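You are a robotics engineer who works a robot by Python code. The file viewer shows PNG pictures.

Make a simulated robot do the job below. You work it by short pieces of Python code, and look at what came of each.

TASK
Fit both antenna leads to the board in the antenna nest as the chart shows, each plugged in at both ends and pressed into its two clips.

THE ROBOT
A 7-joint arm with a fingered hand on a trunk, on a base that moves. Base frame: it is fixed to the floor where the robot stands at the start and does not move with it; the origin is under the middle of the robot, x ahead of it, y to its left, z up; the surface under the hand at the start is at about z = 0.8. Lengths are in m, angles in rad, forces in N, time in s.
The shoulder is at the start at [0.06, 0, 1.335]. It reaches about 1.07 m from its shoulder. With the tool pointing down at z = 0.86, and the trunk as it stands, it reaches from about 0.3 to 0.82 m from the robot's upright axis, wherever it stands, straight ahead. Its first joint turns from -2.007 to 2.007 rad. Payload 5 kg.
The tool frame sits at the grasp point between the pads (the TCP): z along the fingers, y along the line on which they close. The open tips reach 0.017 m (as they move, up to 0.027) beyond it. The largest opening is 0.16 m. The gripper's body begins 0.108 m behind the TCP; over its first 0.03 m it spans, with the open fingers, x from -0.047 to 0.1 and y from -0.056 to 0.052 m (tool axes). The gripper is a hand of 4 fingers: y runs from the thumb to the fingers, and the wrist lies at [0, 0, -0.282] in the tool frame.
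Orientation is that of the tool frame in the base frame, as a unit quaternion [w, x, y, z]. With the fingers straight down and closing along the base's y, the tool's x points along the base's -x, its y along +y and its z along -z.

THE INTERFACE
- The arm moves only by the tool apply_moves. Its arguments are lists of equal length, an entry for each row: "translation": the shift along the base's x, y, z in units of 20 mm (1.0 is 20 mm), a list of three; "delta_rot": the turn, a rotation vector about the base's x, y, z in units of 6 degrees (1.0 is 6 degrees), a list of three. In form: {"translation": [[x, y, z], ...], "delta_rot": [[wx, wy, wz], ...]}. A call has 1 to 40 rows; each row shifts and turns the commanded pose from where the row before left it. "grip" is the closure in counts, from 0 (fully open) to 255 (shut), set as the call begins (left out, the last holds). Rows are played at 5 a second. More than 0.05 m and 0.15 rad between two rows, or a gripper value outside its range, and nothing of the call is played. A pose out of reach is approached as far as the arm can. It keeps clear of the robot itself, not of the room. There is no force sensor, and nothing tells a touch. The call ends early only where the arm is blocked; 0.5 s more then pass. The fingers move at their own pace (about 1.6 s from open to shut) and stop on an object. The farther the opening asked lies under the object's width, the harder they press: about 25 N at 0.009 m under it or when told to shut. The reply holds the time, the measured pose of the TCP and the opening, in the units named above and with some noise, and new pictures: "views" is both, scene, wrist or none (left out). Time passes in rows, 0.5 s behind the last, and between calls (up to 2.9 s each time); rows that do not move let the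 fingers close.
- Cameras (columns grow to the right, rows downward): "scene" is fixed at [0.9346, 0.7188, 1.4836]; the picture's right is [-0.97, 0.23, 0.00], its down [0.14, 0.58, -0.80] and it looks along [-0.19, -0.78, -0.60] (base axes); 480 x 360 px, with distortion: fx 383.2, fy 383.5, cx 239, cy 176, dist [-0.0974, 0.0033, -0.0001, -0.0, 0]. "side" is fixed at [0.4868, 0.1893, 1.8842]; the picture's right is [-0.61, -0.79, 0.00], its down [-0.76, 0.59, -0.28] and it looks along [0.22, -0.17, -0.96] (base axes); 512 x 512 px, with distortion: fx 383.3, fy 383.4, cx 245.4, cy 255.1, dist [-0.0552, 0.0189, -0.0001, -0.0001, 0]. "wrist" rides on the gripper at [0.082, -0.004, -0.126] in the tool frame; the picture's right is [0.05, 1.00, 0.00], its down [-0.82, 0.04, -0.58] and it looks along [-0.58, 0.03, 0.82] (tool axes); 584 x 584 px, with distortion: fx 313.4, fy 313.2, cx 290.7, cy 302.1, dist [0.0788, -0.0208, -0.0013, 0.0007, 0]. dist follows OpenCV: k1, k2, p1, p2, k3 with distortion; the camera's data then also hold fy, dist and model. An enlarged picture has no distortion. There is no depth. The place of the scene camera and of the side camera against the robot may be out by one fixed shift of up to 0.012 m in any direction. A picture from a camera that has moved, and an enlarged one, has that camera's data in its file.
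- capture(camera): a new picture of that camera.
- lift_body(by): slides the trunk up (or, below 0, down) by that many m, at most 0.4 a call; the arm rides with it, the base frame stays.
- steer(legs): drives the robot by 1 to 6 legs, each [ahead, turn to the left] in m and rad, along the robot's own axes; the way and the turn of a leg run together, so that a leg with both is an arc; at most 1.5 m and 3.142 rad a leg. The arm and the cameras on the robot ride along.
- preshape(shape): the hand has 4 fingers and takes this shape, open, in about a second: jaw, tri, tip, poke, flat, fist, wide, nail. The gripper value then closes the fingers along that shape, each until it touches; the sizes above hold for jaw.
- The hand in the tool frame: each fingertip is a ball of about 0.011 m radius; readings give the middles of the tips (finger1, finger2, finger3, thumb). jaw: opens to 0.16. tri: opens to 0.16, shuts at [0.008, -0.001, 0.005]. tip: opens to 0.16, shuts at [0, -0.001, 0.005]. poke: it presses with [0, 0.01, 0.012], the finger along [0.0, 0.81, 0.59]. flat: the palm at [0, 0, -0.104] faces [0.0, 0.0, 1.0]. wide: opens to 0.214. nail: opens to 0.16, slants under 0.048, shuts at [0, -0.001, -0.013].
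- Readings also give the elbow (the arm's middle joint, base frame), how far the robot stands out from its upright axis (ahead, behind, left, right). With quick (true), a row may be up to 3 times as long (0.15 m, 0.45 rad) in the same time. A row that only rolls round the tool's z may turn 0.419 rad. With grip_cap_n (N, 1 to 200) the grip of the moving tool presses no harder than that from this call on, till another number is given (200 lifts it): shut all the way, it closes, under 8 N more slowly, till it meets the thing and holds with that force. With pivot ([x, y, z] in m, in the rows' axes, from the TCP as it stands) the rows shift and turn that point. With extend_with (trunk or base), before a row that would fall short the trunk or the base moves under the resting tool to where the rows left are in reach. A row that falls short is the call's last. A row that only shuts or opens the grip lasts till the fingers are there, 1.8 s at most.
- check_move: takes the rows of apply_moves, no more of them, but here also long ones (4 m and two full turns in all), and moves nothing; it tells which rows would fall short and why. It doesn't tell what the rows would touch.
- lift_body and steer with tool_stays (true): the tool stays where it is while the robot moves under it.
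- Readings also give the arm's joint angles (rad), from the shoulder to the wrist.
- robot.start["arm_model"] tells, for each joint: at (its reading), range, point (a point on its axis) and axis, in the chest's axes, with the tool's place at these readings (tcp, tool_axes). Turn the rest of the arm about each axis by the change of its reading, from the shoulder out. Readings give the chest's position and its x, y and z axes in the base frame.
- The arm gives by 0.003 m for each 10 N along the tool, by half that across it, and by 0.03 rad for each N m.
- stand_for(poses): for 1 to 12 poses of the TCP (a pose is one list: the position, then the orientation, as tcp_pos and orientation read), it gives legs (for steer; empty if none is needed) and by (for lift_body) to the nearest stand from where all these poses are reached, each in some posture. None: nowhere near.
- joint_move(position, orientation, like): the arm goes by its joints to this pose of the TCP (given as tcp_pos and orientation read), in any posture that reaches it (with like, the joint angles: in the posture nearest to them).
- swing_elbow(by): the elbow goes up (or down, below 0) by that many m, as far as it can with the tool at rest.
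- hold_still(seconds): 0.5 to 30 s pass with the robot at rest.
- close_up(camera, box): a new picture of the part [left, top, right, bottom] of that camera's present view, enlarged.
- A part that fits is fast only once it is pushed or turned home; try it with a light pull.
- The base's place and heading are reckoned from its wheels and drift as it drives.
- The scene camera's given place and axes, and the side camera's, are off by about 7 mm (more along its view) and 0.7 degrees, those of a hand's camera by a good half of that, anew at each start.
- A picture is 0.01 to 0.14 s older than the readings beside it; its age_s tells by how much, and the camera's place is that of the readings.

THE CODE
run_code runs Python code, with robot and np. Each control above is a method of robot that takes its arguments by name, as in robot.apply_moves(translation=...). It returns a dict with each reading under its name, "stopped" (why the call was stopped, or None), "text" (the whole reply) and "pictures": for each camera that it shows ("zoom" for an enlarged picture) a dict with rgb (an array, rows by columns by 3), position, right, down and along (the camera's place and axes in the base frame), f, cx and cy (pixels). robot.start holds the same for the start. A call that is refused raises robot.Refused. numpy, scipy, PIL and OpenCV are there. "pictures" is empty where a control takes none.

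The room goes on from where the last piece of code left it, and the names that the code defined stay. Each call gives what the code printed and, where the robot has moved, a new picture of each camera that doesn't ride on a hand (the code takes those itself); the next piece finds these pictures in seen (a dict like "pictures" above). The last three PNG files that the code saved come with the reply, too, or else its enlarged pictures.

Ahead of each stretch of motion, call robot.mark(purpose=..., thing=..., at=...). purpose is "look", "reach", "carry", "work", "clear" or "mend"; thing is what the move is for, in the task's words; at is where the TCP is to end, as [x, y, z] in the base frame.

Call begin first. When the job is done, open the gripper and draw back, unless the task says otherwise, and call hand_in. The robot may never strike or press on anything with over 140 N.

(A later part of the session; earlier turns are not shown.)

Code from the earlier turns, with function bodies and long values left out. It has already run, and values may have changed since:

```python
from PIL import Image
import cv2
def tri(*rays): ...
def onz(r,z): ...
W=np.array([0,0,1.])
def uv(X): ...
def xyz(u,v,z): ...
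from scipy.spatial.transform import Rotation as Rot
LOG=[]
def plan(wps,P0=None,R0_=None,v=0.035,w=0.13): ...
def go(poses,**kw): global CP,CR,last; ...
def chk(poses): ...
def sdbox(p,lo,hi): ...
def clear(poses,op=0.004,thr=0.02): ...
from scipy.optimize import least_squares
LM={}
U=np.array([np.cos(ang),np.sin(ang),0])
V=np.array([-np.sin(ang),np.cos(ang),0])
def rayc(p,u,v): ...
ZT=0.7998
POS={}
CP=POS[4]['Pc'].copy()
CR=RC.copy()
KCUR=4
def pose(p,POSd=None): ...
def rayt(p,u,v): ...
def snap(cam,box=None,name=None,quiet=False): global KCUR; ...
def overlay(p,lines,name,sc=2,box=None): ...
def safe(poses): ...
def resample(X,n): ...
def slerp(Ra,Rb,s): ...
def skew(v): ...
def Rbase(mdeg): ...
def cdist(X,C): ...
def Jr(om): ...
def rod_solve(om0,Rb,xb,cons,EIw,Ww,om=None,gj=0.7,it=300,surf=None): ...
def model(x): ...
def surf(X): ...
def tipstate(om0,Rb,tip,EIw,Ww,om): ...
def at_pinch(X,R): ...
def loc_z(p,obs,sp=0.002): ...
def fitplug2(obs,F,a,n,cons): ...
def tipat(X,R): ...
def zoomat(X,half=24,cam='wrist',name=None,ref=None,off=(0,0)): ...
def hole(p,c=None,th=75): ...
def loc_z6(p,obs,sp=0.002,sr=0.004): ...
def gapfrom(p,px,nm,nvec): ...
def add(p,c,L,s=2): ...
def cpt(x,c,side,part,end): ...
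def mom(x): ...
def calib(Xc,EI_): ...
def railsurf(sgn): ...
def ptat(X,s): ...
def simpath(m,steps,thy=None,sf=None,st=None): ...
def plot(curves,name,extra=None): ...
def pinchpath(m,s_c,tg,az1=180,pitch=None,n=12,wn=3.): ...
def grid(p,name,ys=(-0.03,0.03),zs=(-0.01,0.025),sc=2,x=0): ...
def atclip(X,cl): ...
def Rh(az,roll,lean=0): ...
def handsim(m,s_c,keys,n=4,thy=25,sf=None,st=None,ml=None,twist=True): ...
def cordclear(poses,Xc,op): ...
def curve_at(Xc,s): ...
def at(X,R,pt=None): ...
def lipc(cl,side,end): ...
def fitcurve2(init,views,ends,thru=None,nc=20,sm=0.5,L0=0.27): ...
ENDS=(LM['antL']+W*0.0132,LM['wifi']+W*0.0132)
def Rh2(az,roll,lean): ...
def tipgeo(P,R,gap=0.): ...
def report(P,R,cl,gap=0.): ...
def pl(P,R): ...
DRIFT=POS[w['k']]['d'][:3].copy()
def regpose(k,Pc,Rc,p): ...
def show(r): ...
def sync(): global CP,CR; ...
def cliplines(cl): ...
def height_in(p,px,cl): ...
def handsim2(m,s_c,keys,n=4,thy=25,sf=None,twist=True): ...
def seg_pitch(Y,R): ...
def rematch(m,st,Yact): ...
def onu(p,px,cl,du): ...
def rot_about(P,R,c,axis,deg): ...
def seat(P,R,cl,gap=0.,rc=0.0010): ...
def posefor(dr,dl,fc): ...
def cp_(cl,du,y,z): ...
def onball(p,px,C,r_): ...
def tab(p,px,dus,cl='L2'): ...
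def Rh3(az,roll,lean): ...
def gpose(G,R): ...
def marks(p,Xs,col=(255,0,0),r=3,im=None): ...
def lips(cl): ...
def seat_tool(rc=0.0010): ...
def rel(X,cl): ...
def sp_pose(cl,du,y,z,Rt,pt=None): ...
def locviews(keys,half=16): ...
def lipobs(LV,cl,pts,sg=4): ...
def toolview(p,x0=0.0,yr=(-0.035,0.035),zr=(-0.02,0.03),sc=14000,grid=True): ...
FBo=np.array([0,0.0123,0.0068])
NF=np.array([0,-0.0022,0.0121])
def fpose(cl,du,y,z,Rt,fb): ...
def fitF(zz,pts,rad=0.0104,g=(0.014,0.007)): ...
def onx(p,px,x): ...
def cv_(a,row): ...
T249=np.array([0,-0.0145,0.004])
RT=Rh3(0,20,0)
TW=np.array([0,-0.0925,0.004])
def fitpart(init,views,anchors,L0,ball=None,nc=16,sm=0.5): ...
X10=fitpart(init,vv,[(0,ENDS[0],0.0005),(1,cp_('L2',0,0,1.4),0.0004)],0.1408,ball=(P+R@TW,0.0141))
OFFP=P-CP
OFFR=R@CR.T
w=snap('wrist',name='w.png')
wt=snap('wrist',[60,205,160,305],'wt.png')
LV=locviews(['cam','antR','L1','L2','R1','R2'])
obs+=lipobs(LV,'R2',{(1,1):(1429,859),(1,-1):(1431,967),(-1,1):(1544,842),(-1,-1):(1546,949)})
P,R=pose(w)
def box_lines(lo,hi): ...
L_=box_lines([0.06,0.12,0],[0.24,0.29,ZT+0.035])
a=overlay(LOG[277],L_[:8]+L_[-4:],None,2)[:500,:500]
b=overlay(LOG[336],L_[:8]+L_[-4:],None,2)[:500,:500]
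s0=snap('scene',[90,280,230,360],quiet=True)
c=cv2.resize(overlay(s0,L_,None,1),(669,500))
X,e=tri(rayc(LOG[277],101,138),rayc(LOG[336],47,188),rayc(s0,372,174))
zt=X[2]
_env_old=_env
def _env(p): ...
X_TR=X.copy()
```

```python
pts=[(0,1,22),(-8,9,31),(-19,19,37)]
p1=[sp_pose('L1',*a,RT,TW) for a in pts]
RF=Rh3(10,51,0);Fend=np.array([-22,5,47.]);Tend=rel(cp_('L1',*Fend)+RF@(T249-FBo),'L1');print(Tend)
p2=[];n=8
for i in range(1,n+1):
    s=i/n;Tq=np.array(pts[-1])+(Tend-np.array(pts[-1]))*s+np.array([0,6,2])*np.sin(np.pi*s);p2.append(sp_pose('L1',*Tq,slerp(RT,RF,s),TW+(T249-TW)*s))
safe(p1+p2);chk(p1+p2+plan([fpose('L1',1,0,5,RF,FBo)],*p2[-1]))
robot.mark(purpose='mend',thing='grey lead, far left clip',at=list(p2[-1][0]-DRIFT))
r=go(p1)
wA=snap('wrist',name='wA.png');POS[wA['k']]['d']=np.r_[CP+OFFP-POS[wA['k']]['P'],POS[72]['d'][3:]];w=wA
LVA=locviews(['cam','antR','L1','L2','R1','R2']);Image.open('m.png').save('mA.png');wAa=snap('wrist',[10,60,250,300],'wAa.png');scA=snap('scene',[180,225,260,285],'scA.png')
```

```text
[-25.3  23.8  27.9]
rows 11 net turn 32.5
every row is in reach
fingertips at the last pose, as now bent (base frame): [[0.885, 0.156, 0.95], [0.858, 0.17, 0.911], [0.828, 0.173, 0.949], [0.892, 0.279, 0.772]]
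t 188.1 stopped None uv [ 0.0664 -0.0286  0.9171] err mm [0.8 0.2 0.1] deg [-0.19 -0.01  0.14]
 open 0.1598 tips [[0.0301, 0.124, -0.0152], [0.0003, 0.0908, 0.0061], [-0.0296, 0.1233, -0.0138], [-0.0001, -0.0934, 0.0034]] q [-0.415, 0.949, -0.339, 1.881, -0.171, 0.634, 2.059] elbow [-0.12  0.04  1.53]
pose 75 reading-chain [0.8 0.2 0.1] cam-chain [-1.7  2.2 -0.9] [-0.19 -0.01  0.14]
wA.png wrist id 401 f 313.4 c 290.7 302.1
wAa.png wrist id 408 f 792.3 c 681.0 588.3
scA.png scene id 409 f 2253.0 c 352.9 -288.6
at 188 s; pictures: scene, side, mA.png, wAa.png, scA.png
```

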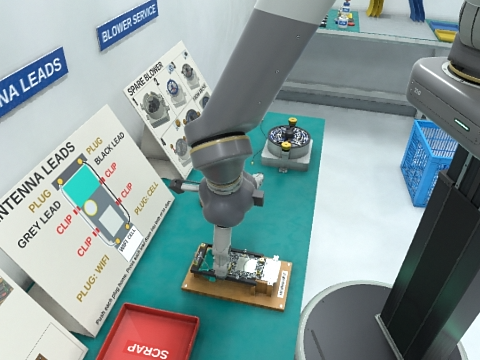

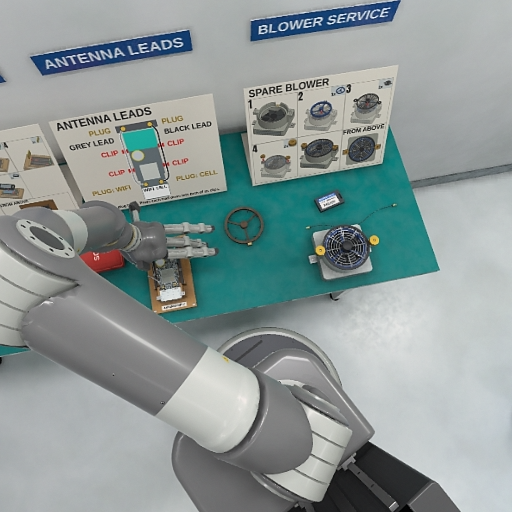

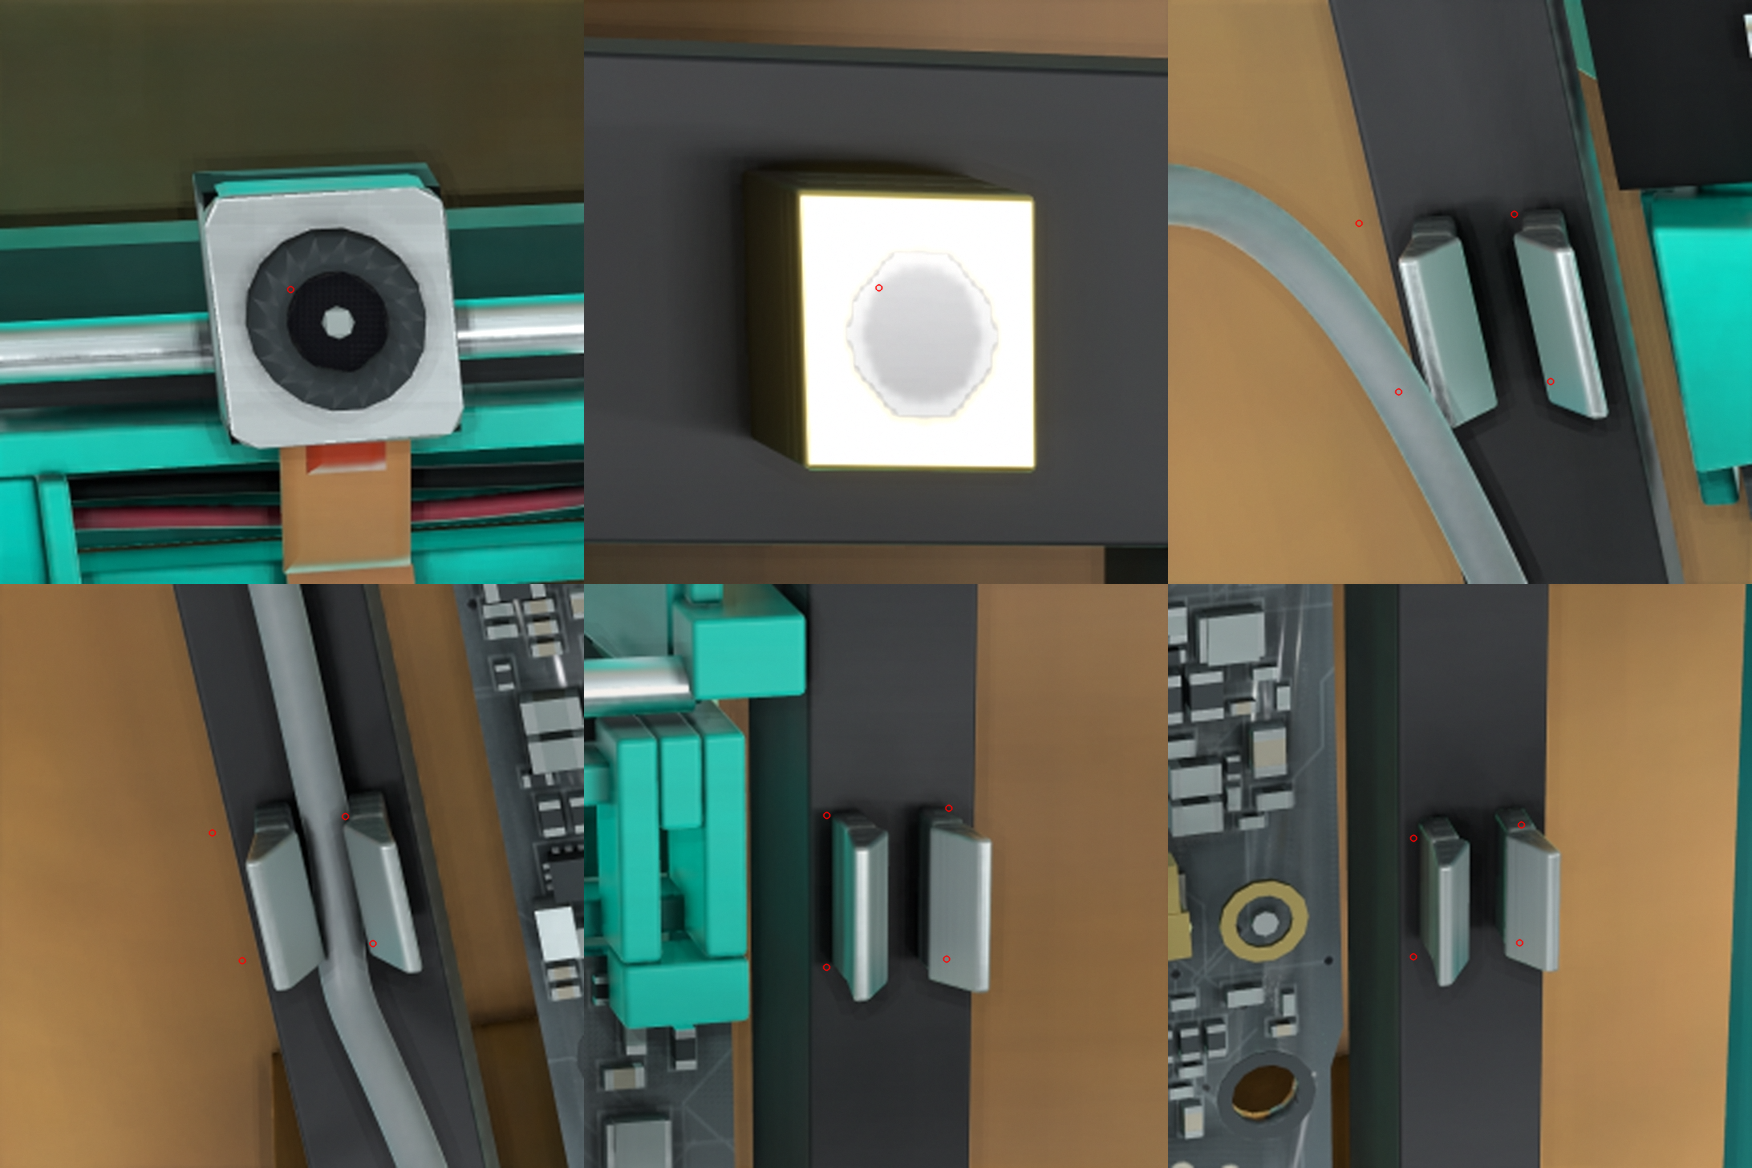

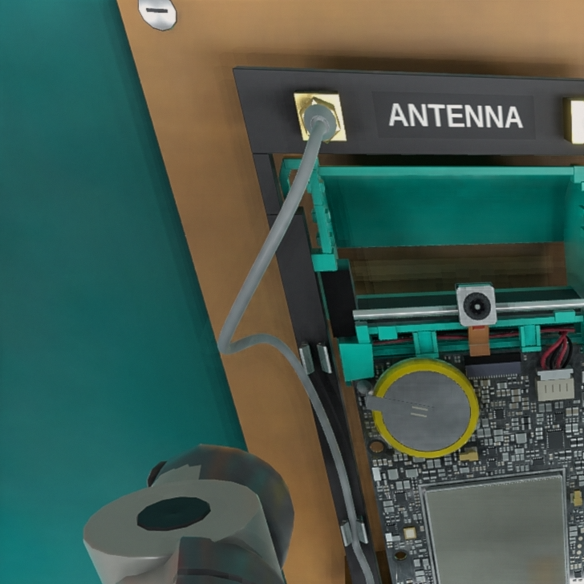

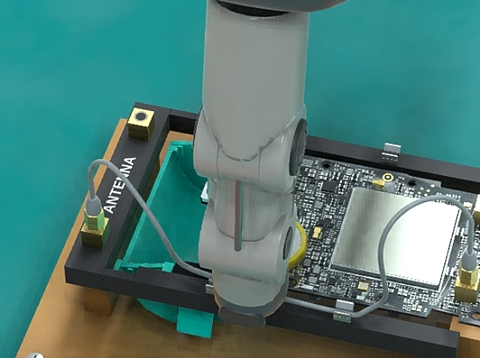

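```python
LV=LVA
obs=[(LM['cam'],(338,322),LV['cam'],4),(LM['antR'],(922-584,334),LV['antR'],4)]
obs+=lipobs(LV,'L1',{(1,1):(1405,262),(-1,1):(1560,251),(-1,-1):(1601,412)},3)
obs+=lipobs(LV,'L2',{(1,1):(252,865),(1,-1):(281,986),(-1,1):(386,849),(-1,-1):(414,968)},3)
obs+=lipobs(LV,'R1',{(1,1):(861,851),(1,-1):(861,996),(-1,1):(984,842),(-1,-1):(982,988)})
obs+=lipobs(LV,'R2',{(1,1):(1446,869),(1,-1):(1446,982),(-1,1):(1554,853),(-1,-1):(1552,966)})
loc_z6(w,obs,sp=0.004,sr=0.006)
P,R=pose(w);print('off',np.round([(P-CP-OFFP)@a*1e3 for a in (U,V,W)],2))
vv=[(wAa,[(316,142),(305,175),(288,215),(268,255),(247,295),(230,325),(225,346),(245,343),(265,340),(285,351),(303,375),(320,410),(335,450),(346,490)]),(LV['L1'],[(20,197),(75,222),(130,270),(185,335),(240,415),(290,500),(325,575)]),(LV['L2'],[(277,10),(298,110),(320,210)]),
    (scA,[(92,185),(92,170),(100,162),(118,175),(138,198),(155,222),(170,250),(183,265),(203,274),(292,302),(315,307)])]
X11=fitpart(X10,vv,[(0,ENDS[0],0.0005),(1,cp_('L2',0,0,1.4),0.0004)],0.1408,nc=20)
Y=resample(X11,29)[0]
for i in range(8,29,1): print(i*5,rel(Y[i],'L1'))
ims=[marks(p,Y,r=2) for p in (wAa,LV['L1'])]+[cv2.resize(marks(scA,Y,r=1),(779,584))]
Image.fromarray(np.hstack(ims)).save('m.png')
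```

```text
loc [ 0.83  0.73 -0.16 -3.56  0.58  2.64] [-1.1  0.9  0.1 -0.6  0.8 -0.9  0.6 -0.3 -1.3  1.4  0.5 -1.1  0.5  0.9 -0.1 -1.3 -0.5  1.1  0.5 -0.7  0.3  0.8  0.1 -0.3 -0.1  0.7 -0.  -1.  -0.2
  0.3 -0.2 -0.4 -0.2  0.8]
off [ 1.03  1.27 -0.61]
rms 0.61 length 0.1445
40 [29.3  2.  49.5]
45 [25.3  5.  48.5]
50 [21.5  7.8 46.4]
55 [18.1  9.9 43.1]
60 [15.4 11.1 38.9]
65 [13.5 11.1 34.1]
70 [12.4 10.2 29.2]
75 [11.4  8.8 24.3]
80 [10.   7.1 19.7]
85 [ 7.5  5.5 15.4]
90 [ 4.   4.2 11.9]
95 [-0.1  3.2  9. ]
100 [-4.7  2.3  6.8]
105 [-9.5  1.6  5.1]
110 [-14.4   0.9   3.7]
115 [-19.5   0.4   2.7]
120 [-24.5   0.    2. ]
125 [-29.7  -0.2   1.5]
130 [-34.8  -0.3   1.3]
135 [-40.   -0.3   1.4]
140 [-45.2  -0.2   1.4]
at 188 s; pictures: m.png
```

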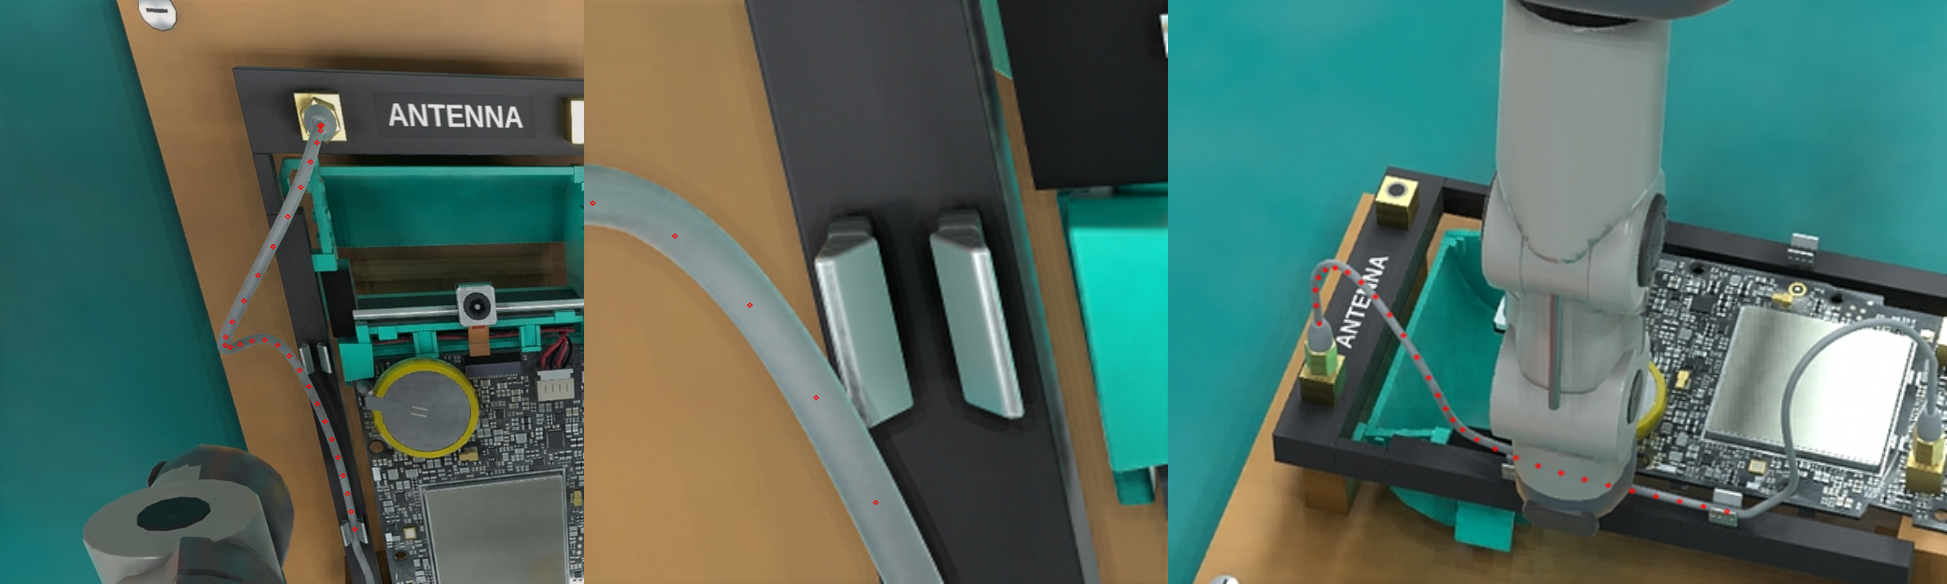

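```python
P,R=pose(w);OFFP=P-CP;OFFR=R@CR.T
T0_=rel(P+R@TW,'L1');Fend=np.array([-8,5.5,29.]);Tend=rel(cp_('L1',*Fend)+RF@(T249-FBo),'L1');print(T0_,Tend)
p2=[];n=8
for i in range(1,n+1):
    s=i/n;Tq=T0_+(Tend-T0_)*np.array([s*s,s,s*s])+np.array([0,4,0])*np.sin(np.pi*s);p2.append(sp_pose('L1',*Tq,slerp(R,RF,s),TW+(T249-TW)*s))
safe(p2)
robot.mark(purpose='reach',thing='grey lead, far left clip',at=list(p2[-1][0]-DRIFT))
r=go(p2,grip=249)
w=snap('wrist',name='w.png');POS[w['k']]['d']=np.r_[CP+OFFP-POS[w['k']]['P'],POS[69]['d'][3:]*0.6]
LV=locviews(['cam','antR','L1','L2','R1','R2']);wz=snap('wrist',[243,190,353,300],'wz.png');sdz=snap('side',[140,245,175,280],'sd.png')
```

```text
[-17.9  20.2  36.3] [-11.3  24.3   9.9]
rows 8 net turn 32.4
t 190.4 stopped None uv [0.071  0.0566 0.87  ] err mm [-1.3  3.   1.2] deg [ 0.33 -0.02  0.31]
 open 0.1087 tips [[0.0301, 0.124, -0.0152], [0.0002, 0.0616, 0.006], [-0.0293, 0.1221, -0.0124], [-0.0001, -0.0677, 0.0047]] q [-0.74, 1.445, -0.485, 1.246, -0.492, 1.363, 2.042] elbow [-0.19  0.14  1.34]
pose 76 reading-chain [-1.3  3.   1.2] cam-chain [-2.   4.4  1.4] [ 0.33 -0.02  0.31]
w.png wrist id 410 f 313.4 c 290.7 302.1
wz.png wrist id 417 f 1668.3 c 253.6 592.7
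sd.png side id 418 f 5557.5 c 1534.6 148.4
at 193 s; pictures: scene, side, m.png, wz.png, sd.png
```

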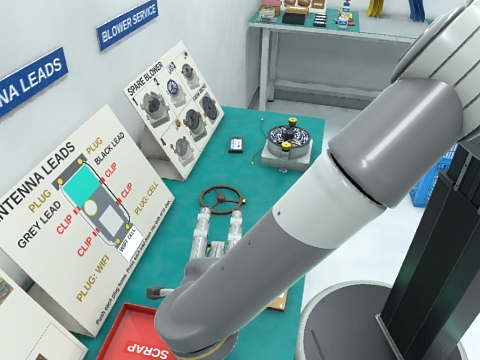

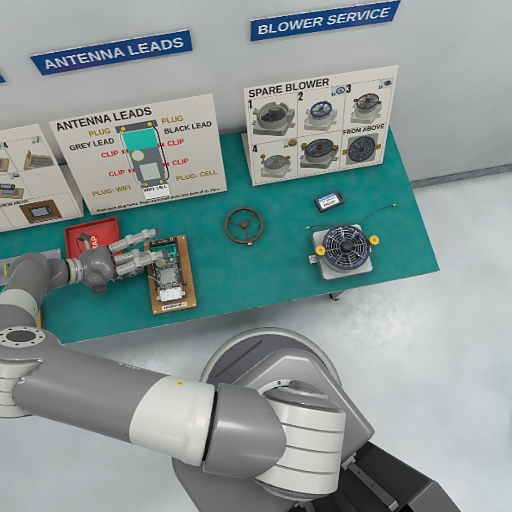

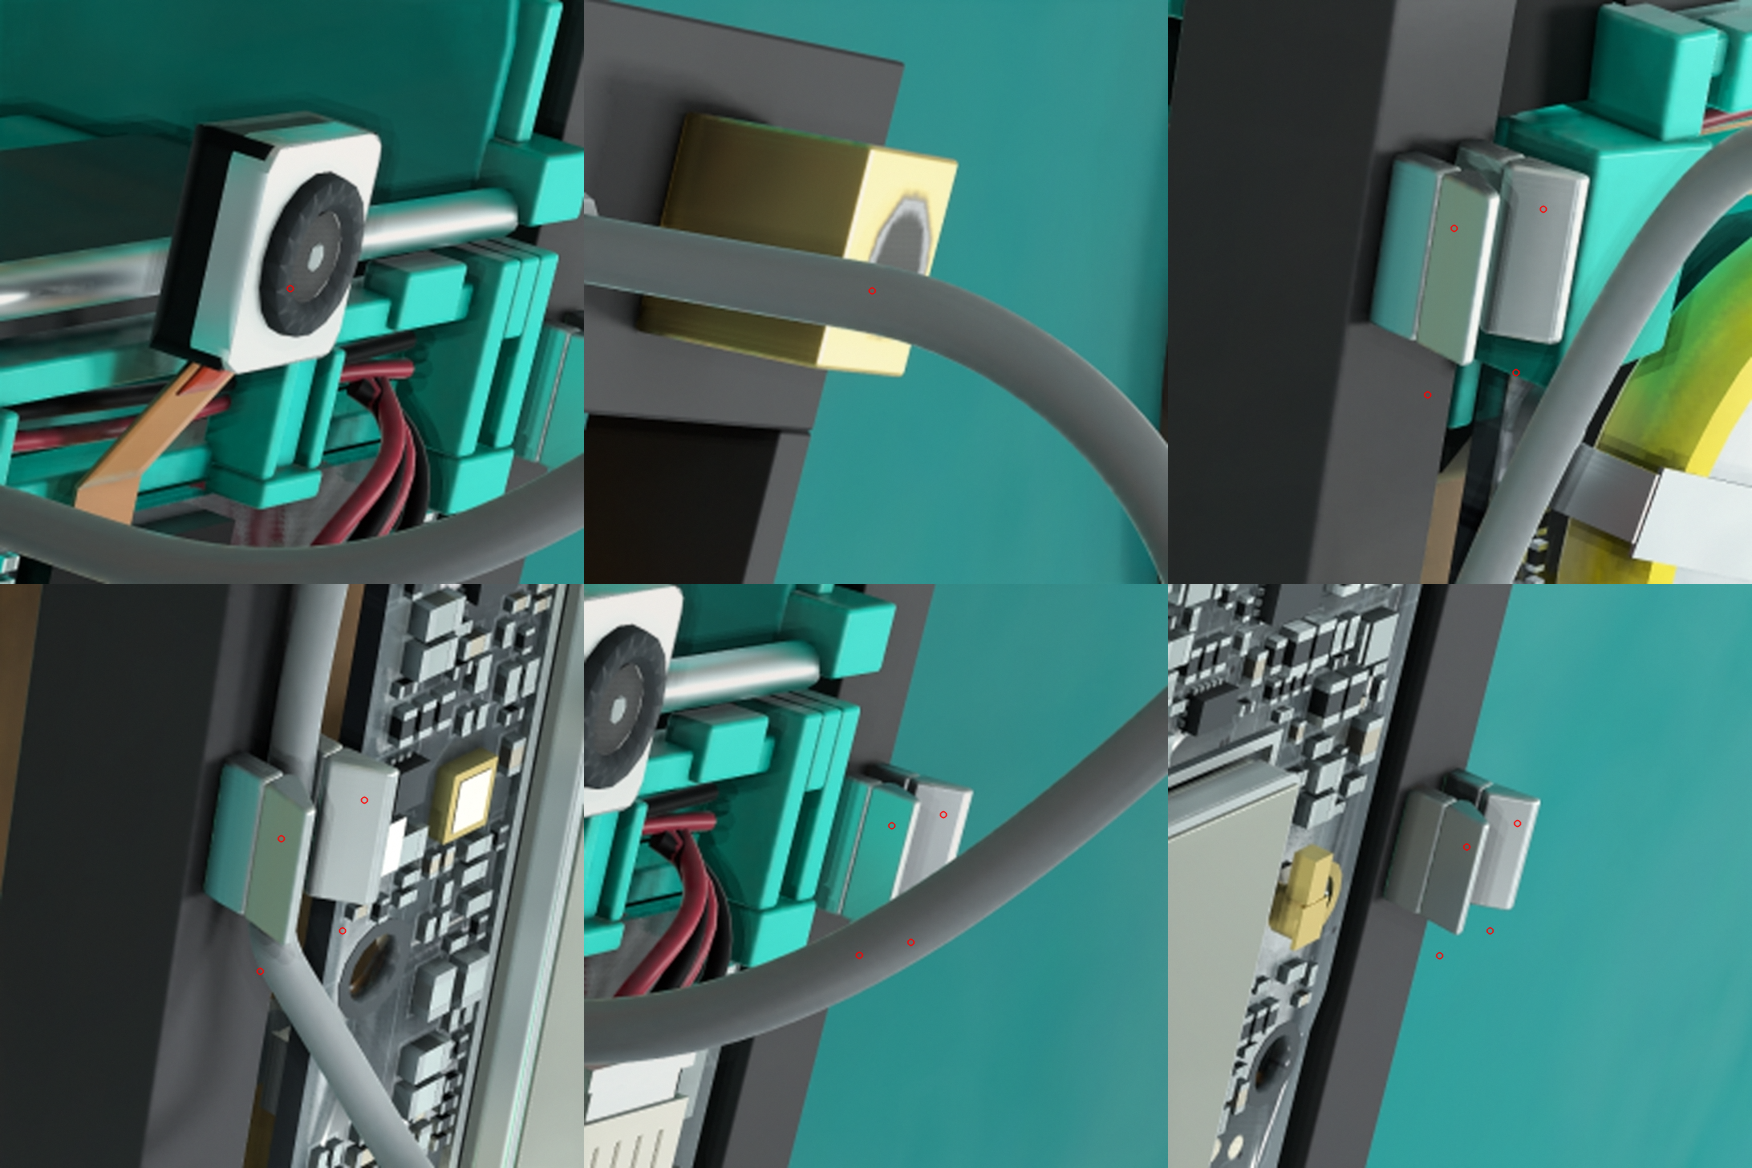

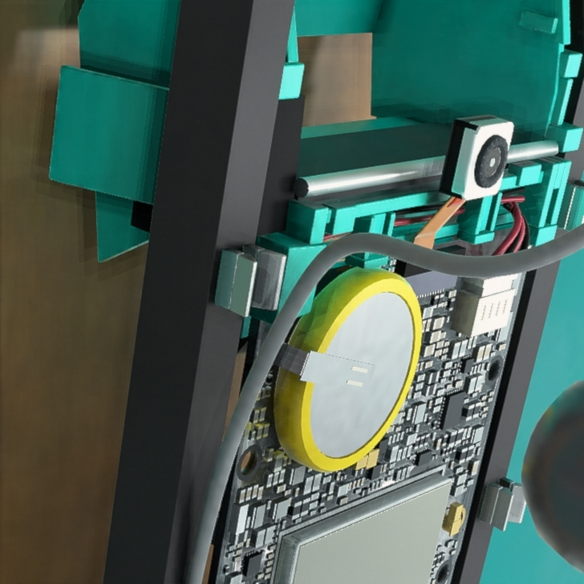

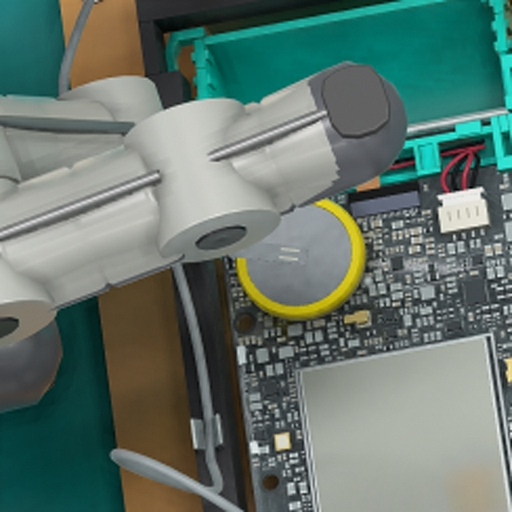

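```python
r=robot.capture(camera='wrist');print({k:v for k,v in r.items() if k not in('pictures',)})
Image.fromarray(r['pictures']['wrist']['rgb']).save('w.png')
```

```text
{'stopped': None, 'text': 'taken', 'taken': ''}
at 194 s; pictures: w.png
```

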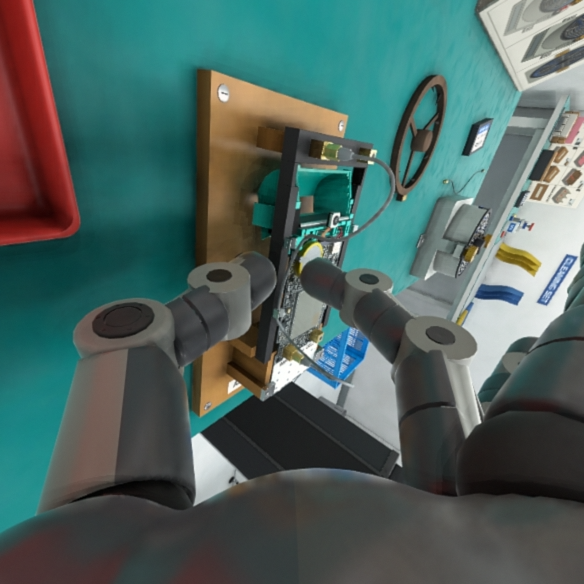

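```python
k76=w['k'];LV76=LV;wz76=wz;w76=w
POS[KCUR]['t']=None
w=snap('wrist',name='w.png');POS[w['k']]['d']=np.r_[CP+OFFP-POS[w['k']]['P'],POS[69]['d'][3:]*0.6]
LV=locviews(['cam','antR','L1','L2','R1','R2']);wz=snap('wrist',[233,200,353,320],'wz.png');sdz=snap('side',[140,245,175,280],'sd.png')
```

```text
pose 77 reading-chain [-1.3  3.   1.2] cam-chain [-2.6  4.6 -1.5] [ 0.33 -0.02  0.31]
w.png wrist id 419 f 313.4 c 290.7 302.1
wz.png wrist id 426 f 1530.0 c 280.9 495.3
sd.png side id 427 f 5557.5 c 1534.6 148.4
at 194 s; pictures: m.png, wz.png, sd.png
```

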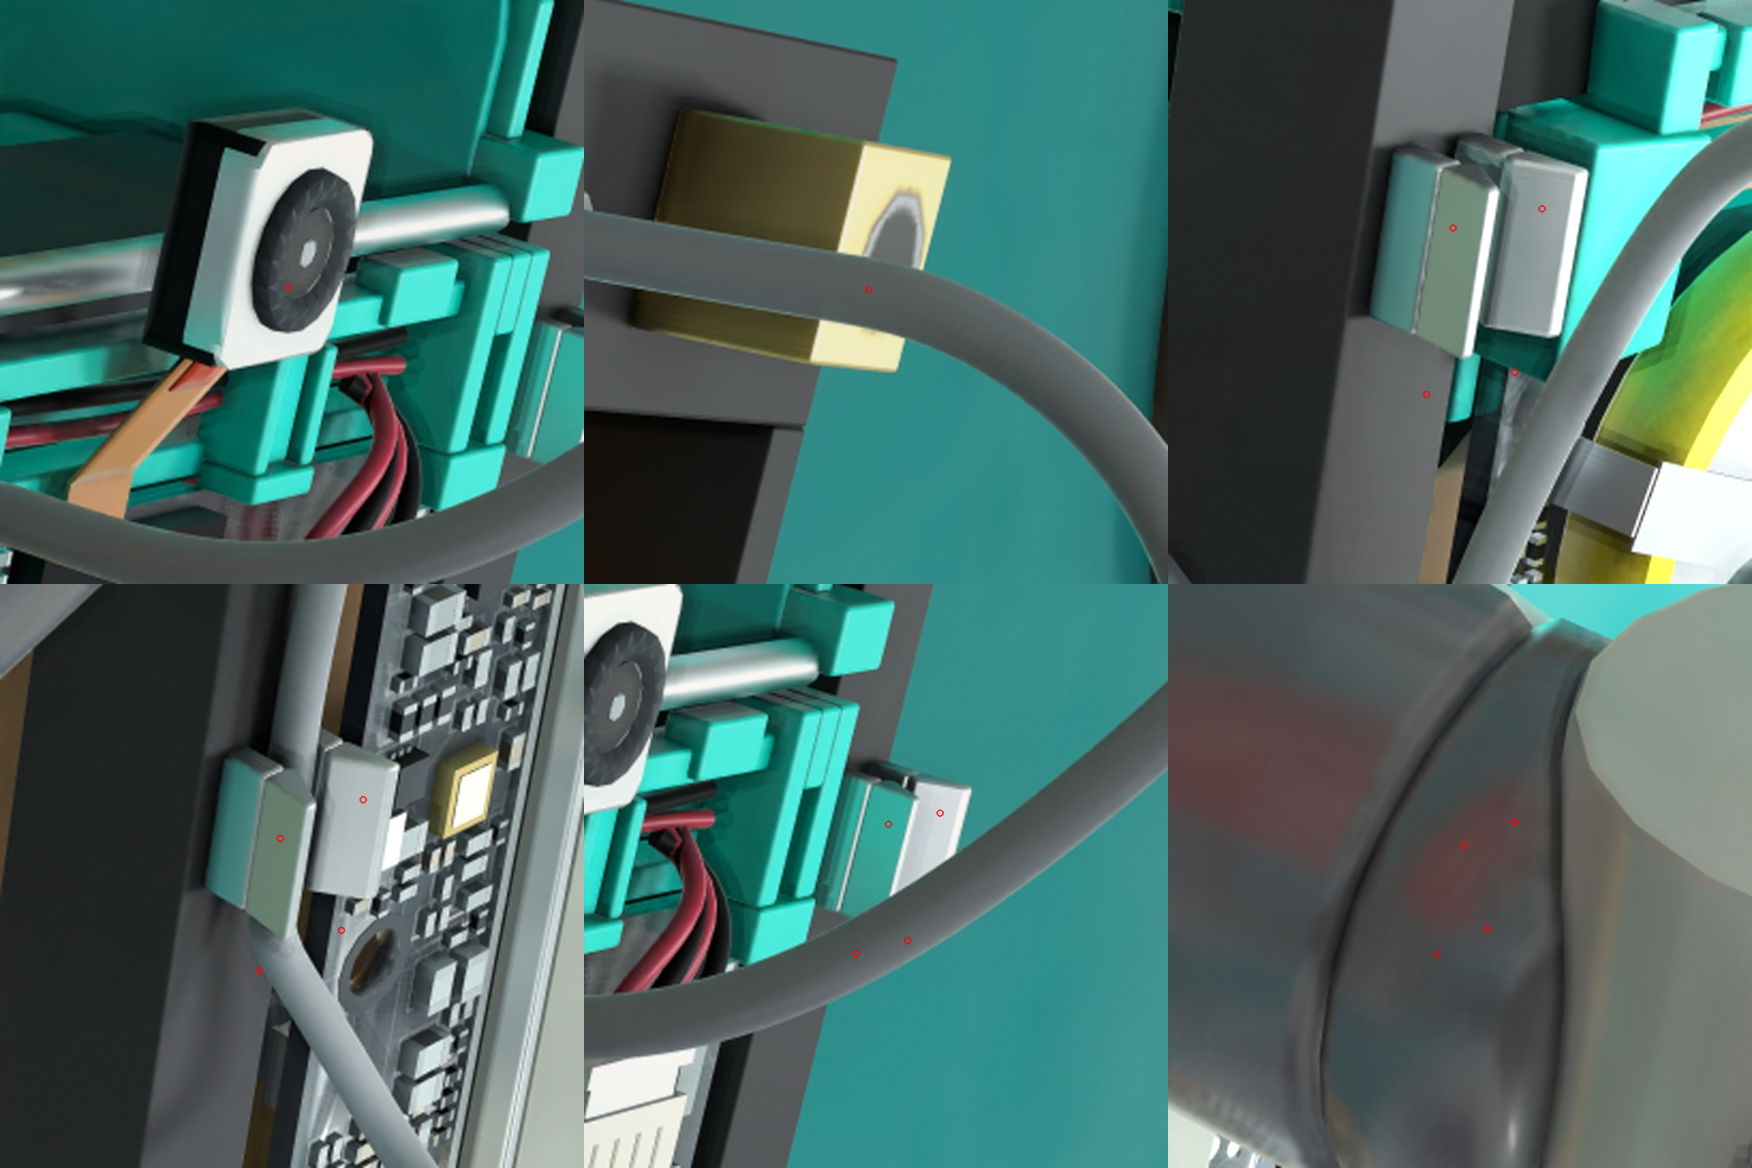

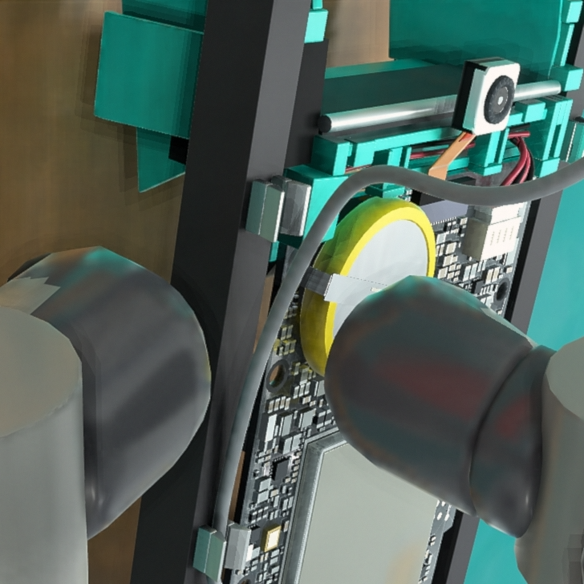

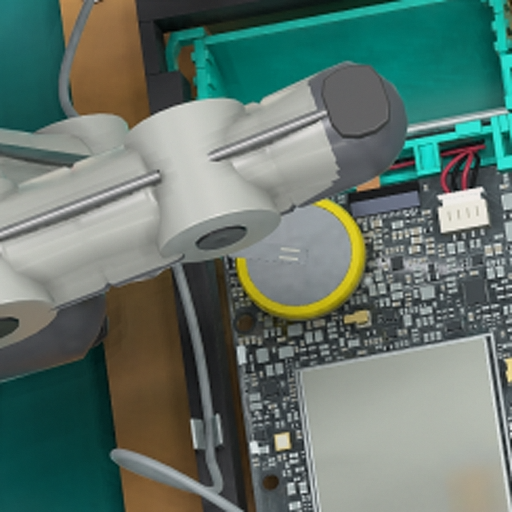

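```python
obs=[(LM['cam'],(308,253),LV['cam'],4)]
obs+=lipobs(LV,'L1',{(1,1):(1492,189),(1,-1):(1466,354),(-1,1):(1582,172),(-1,-1):(1555,332)},3)
obs+=lipobs(LV,'L2',{(1,1):(310,803),(1,-1):(289,934),(-1,1):(394,766),(-1,-1):(371,896)},3)
obs+=lipobs(LV,'R1',{(1,1):(914,797),(-1,1):(967,787)})
obs+=[(LM['antR'],((867+950+899+813)/4-584,(142+157+371+361)/4),LV['antR'],5)]
loc_z6(w,obs,sp=0.004,sr=0.006)
P,R=pose(w);print('off',np.round([(P-CP-OFFP)@a*1e3 for a in (U,V,W)],2),np.degrees(Rot.from_matrix(R@CR.T).as_rotvec()).round(2))
Fn=fitF(wz,[(325,385),(330,350),(345,320),(370,295),(333,420),(352,452)],0.0104);Tn_=fitF(wz,[(210,385),(204,340),(185,303),(150,268),(203,425),(180,465)],0.013,(-0.02,0.004))
print('F',rel(P+R@Fn,'L1'),'T',rel(P+R@Tn_,'L1'))
vv2=vv+[(wz,[(575,172),(540,188),(490,194),(440,189),(400,176),(370,174),(345,190),(320,228),(295,272),(275,322),(255,380),(238,435),(226,490),(220,525)]),(LV['L1'],[(560,160),(515,205),(465,280),(410,375),(360,470),(315,570)]),(sdz,[(180,272),(192,315),(202,365),(208,410),(66,100),(68,60),(82,20)])]
X11=fitpart(X11,vv2,[(0,ENDS[0],0.0005),(1,cp_('L2',0,0,1.4),0.0004)],0.143,nc=20)
Y=resample(X11,29)[0]
for i in range(12,29,1): print(i*5,rel(Y[i],'L1'),round(np.linalg.norm(Y[i]-P-R@Fn)*1e3,1))
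ims=[marks(p,Y,r=2) for p in (wz,LV['L1'])]+[cv2.resize(marks(sdz,Y,r=1),(584,584))]
Image.fromarray(np.hstack(ims)).save('m.png')
Pq=cp_('L1',1.5,0,11.5)-RF@FBo;clear([(Pq+RF@np.array([0,-0.003,0]),RF)],0.011,0.015)
```

```text
loc [ 0.9   1.55 -0.62 -7.67 -0.98  2.91] [ 2.4  0.3 -0.3 -0.3 -0.7  0.4 -1.  -0.7 -1.4  0.6  0.9 -0.3  0.7  0.4  0.2 -0.6  0.4 -0.2 -1.   0.  -1.6 -0.1  2.5  0.6]
off [-1.33  1.41 -0.38] [-0.36 -0.03  0.28]
ball [13.   6.4] 0.18
ball [-22.2   3.7] 0.22
F [-9.3  6.9 29.4] T [-13.5  30.7   3.8]
rms 0.51 length 0.1439
60 [15.1 11.1 38.8] 26.5
65 [13.1 11.4 34.1] 23.3
70 [12.  10.7 29.1] 21.6
75 [11.3  9.3 24.2] 21.3
80 [10.1  7.5 19.6] 21.8
85 [ 7.6  5.6 15.5] 22.0
90 [ 4.   4.1 12.3] 21.8
95 [-0.4  2.9  9.8] 21.9
100 [-5.   2.1  7.8] 22.6
105 [-9.8  1.4  6. ] 24.0
110 [-14.7   0.8   4.6] 26.1
115 [-19.7   0.3   3.4] 28.8
120 [-24.7  -0.    2.4] 31.8
125 [-29.8  -0.2   1.7] 35.2
130 [-34.9  -0.3   1.2] 38.8
135 [-40.1  -0.3   1.1] 42.4
140 [-45.2  -0.1   1.4] 46.1
clear {('nails', 'plate'): (0.0116, 0), ('nails', 'frame'): (-0.0004, 0), ('nails', 'board'): (0.0003, 0), ('thtip', 'plate'): (0.0118, 0), ('thtip', 'frame'): (0.0072, 0), ('ftip', 'frame'): (-0.0012, 0), ('ftip', 'board'): (0.0011, 0), ('th', 'tray'): (0.0051, 0)}
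at 194 s; pictures: m.png
```

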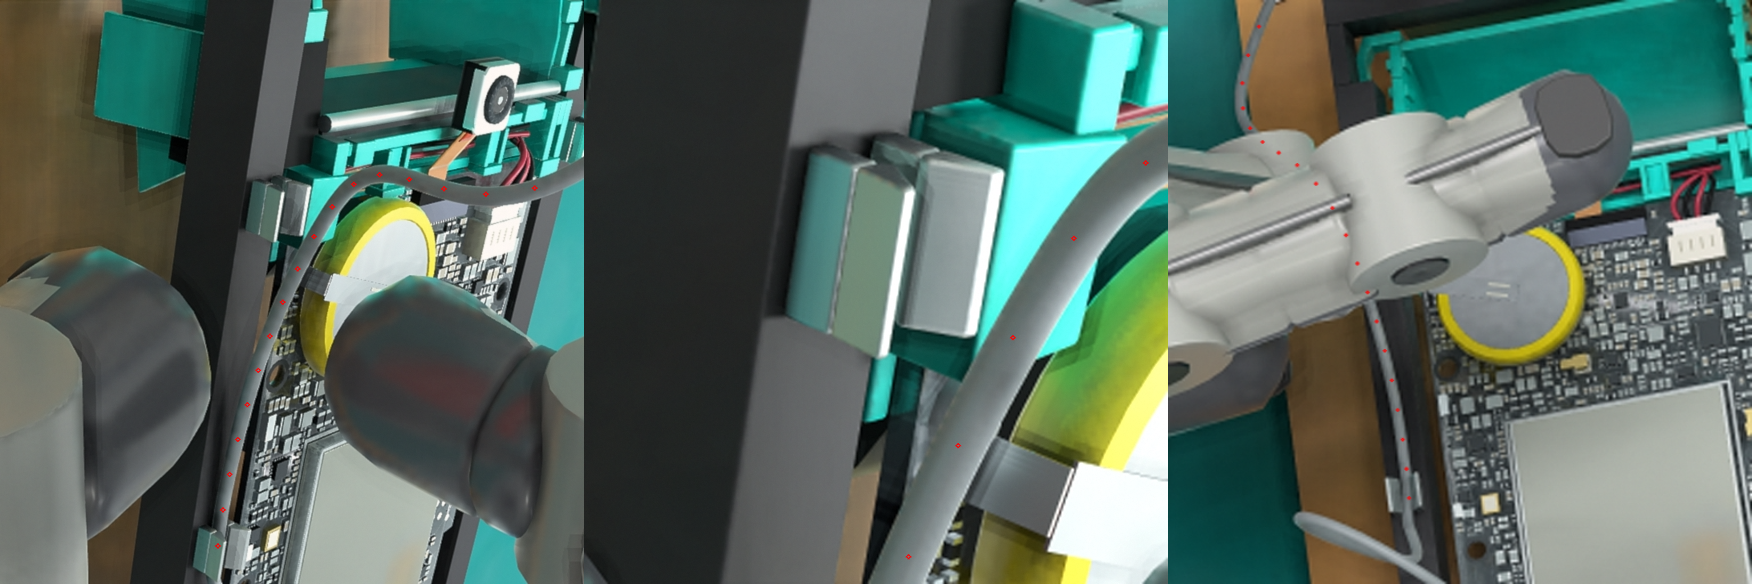

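```python
P,R=pose(w);OFFP=P-CP;OFFR=R@CR.T
pts=[(-5.5,5.5,25.8),(-2.9,4.5,22.6),(-2.2,3.0,20.8),(-1.6,1.6,19.2),(-1.2,0.9,18.0)]
ps=[fpose('L1',*a,R,Fn) for a in pts];RFt=R.copy()
robot.mark(purpose='work',thing='grey lead, far left clip',at=list(ps[-1][0]-DRIFT))
r=go(ps)
dprev=POS[w['k']]['d'].copy()
w=snap('wrist',name='w.png');POS[w['k']]['d']=np.r_[CP+OFFP-POS[w['k']]['P'],dprev[3:]]
LV=locviews(['cam','L1','L2']);wz=snap('wrist',[253,220,343,310],'wz.png');sdz=snap('side',[140,245,175,280],'sd.png')
```

```text
t 195.5 stopped None uv [0.08   0.0486 0.8572] err mm [-1.4  0.7 -0.2] deg [-0.01  0.14  0.27]
 open 0.0053 tips [[0.0301, 0.124, -0.0152], [-0.0002, 0.0121, 0.0061], [-0.0293, 0.1156, -0.0074], [-0.0001, -0.0146, 0.0038]] q [-0.721, 1.48, -0.489, 1.215, -0.492, 1.36, 2.04] elbow [-0.18  0.14  1.33]
pose 78 reading-chain [-1.4  0.7 -0.2] cam-chain [-2.8  2.1 -1. ] [-0.01  0.14  0.27]
w.png wrist id 428 f 313.4 c 290.7 302.1
wz.png wrist id 432 f 2038.6 c 244.7 531.7
sd.png side id 433 f 5557.5 c 1534.6 148.4
at 195 s; pictures: scene, side, m.png, wz.png, sd.png
```

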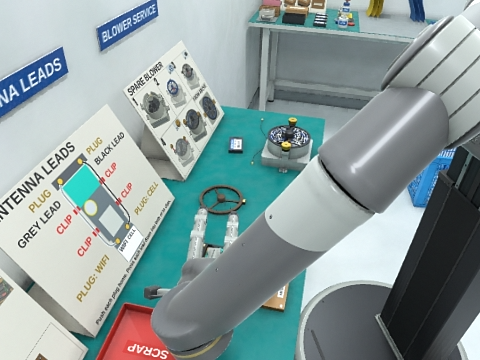

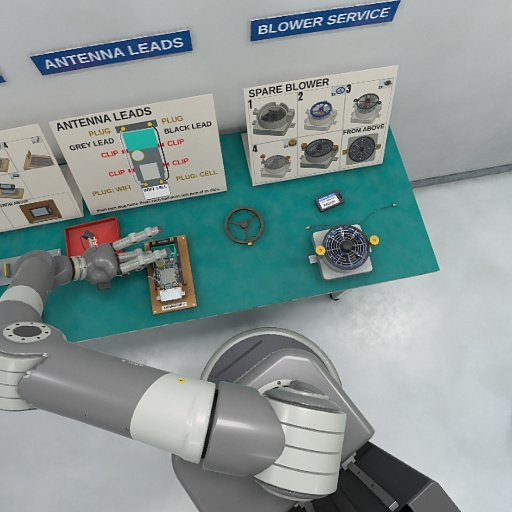

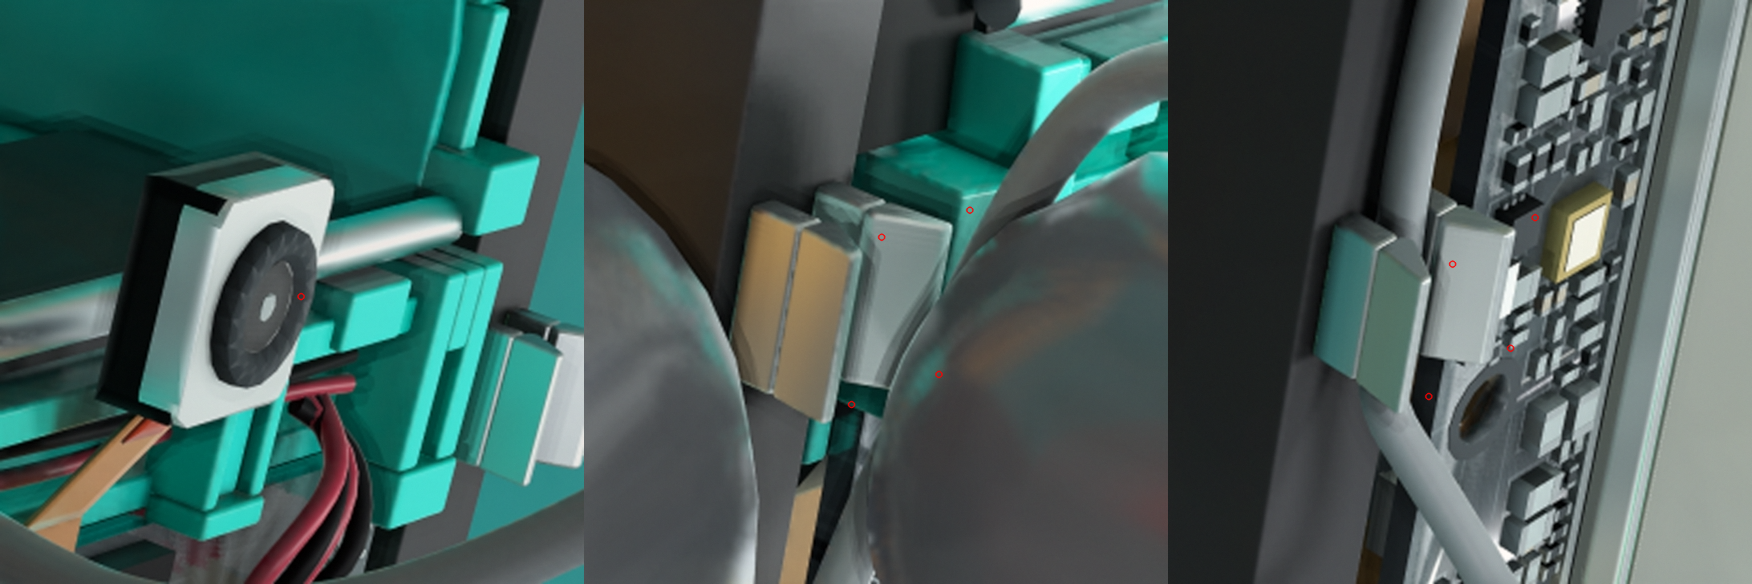

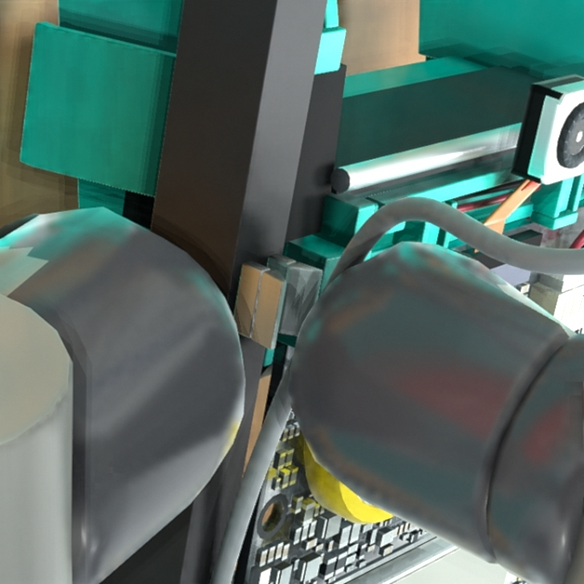

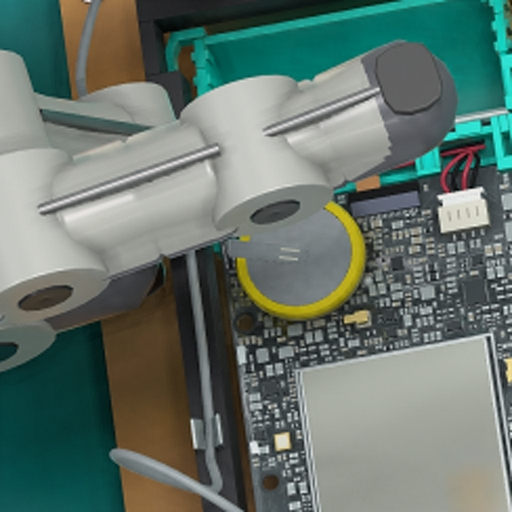

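```python
obs=[(LM['cam'],(267,307),LV['cam'],4)]
obs+=lipobs(LV,'L1',{(1,1):(855,254),(1,-1):(826,419),(-1,1):(946,228)},3)
obs+=lipobs(LV,'L2',{(1,1):(1424,280),(1,-1):(1402,407),(-1,1):(1509,231),(-1,-1):(1485,359)},3)
obs+=[(lipc('R1',1,1),(559,354),LV['cam'],4),(lipc('R1',1,-1),(527,483),LV['cam'],4)]
loc_z6(w,obs,sp=0.003,sr=0.005)
P,R=pose(w);print('off',np.round([(P-CP-OFFP)@a*1e3 for a in (U,V,W)],2),np.degrees(Rot.from_matrix(R@CR.T).as_rotvec()).round(2))
Fn=fitF(wz,[(291,385),(297,340),(318,300),(350,268),(300,425),(325,468)],0.0104);print('F',rel(P+R@Fn,'L1'))
zl=LV['L1']
vv=[(wz,[(570,260),(530,256),(490,245),(450,220),(415,207),(385,215),(360,243),(272,440),(255,480),(240,525),(226,570)]),(zl,[(560,75),(515,95),(475,135),(440,180),(283,530),(268,570)]),(LV['L2'],[(272,20),(255,110),(238,200)]),(sdz,[(193,262),(197,310),(202,365),(208,410),(81,85),(83,55),(92,20)])]
X12=fitpart(X11,vv,[(0,ENDS[0],0.0005),(1,cp_('L2',0,0,1.4),0.0004)],0.1435,nc=20,ball=(P+R@Fn,0.0115))
Y=resample(X12,58)[0]
for i in range(30,57,1): print(i*2.5,rel(Y[i],'L1'),round(np.linalg.norm(Y[i]-P-R@Fn)*1e3,1))
ims=[marks(p,Y,r=2) for p in (wz,zl)]+[cv2.resize(marks(sdz,Y[::2],r=1,im=marks(sdz,lips('L2'),(0,0,255),1)),(584,584))]
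Image.fromarray(np.hstack(ims)).save('m.png')
```

```text
loc [ 1.17  1.54  0.05 -3.24  0.34  1.3 ] [ 3.3  1.  -0.4 -0.1 -0.7  0.6 -1.  -0.6  0.6 -1.1  0.1  0.5  0.1 -0.3 -0.   0.4 -0.4 -0.3 -1.2 -0. ]
off [ 0.64 -0.76  0.48] [-0.2   0.07  0.16]
ball [12.1  6.3] 0.05
F [-0.7  0.7 17.8]
rms 0.5 length 0.1428
75.0 [14.3  6.3 18.7] 16.0
77.5 [13.7  5.2 16.6] 15.1
80.0 [12.8  4.  14.6] 14.2
82.5 [11.6  2.8 12.7] 13.4
85.0 [10.   1.7 11.1] 12.7
87.5 [8.2 0.7 9.7] 12.1
90.0 [ 6.2 -0.1  8.4] 11.7
92.5 [ 4.1 -0.8  7.4] 11.6
95.0 [ 1.8 -1.3  6.5] 11.8
97.5 [-0.6 -1.6  5.7] 12.4
100.0 [-3.  -1.8  5. ] 13.2
102.5 [-5.4 -1.8  4.5] 14.4
105.0 [-7.9 -1.8  4. ] 15.8
107.5 [-10.3  -1.7   3.6] 17.4
110.0 [-12.8  -1.5   3.2] 19.1
112.5 [-15.3  -1.3   2.8] 21.0
115.0 [-17.8  -1.1   2.5] 23.0
117.5 [-20.2  -0.9   2.2] 25.0
120.0 [-22.7  -0.7   2. ] 27.2
122.5 [-25.2  -0.5   1.8] 29.3
125.0 [-27.7  -0.3   1.6] 31.5
127.5 [-30.2  -0.2   1.4] 33.8
130.0 [-32.7  -0.1   1.3] 36.0
132.5 [-35.2  -0.1   1.2] 38.3
135.0 [-37.7  -0.1   1.1] 40.6
137.5 [-40.2  -0.1   1.1] 42.9
140.0 [-42.7  -0.1   1.2] 45.2
at 195 s; pictures: m.png
```

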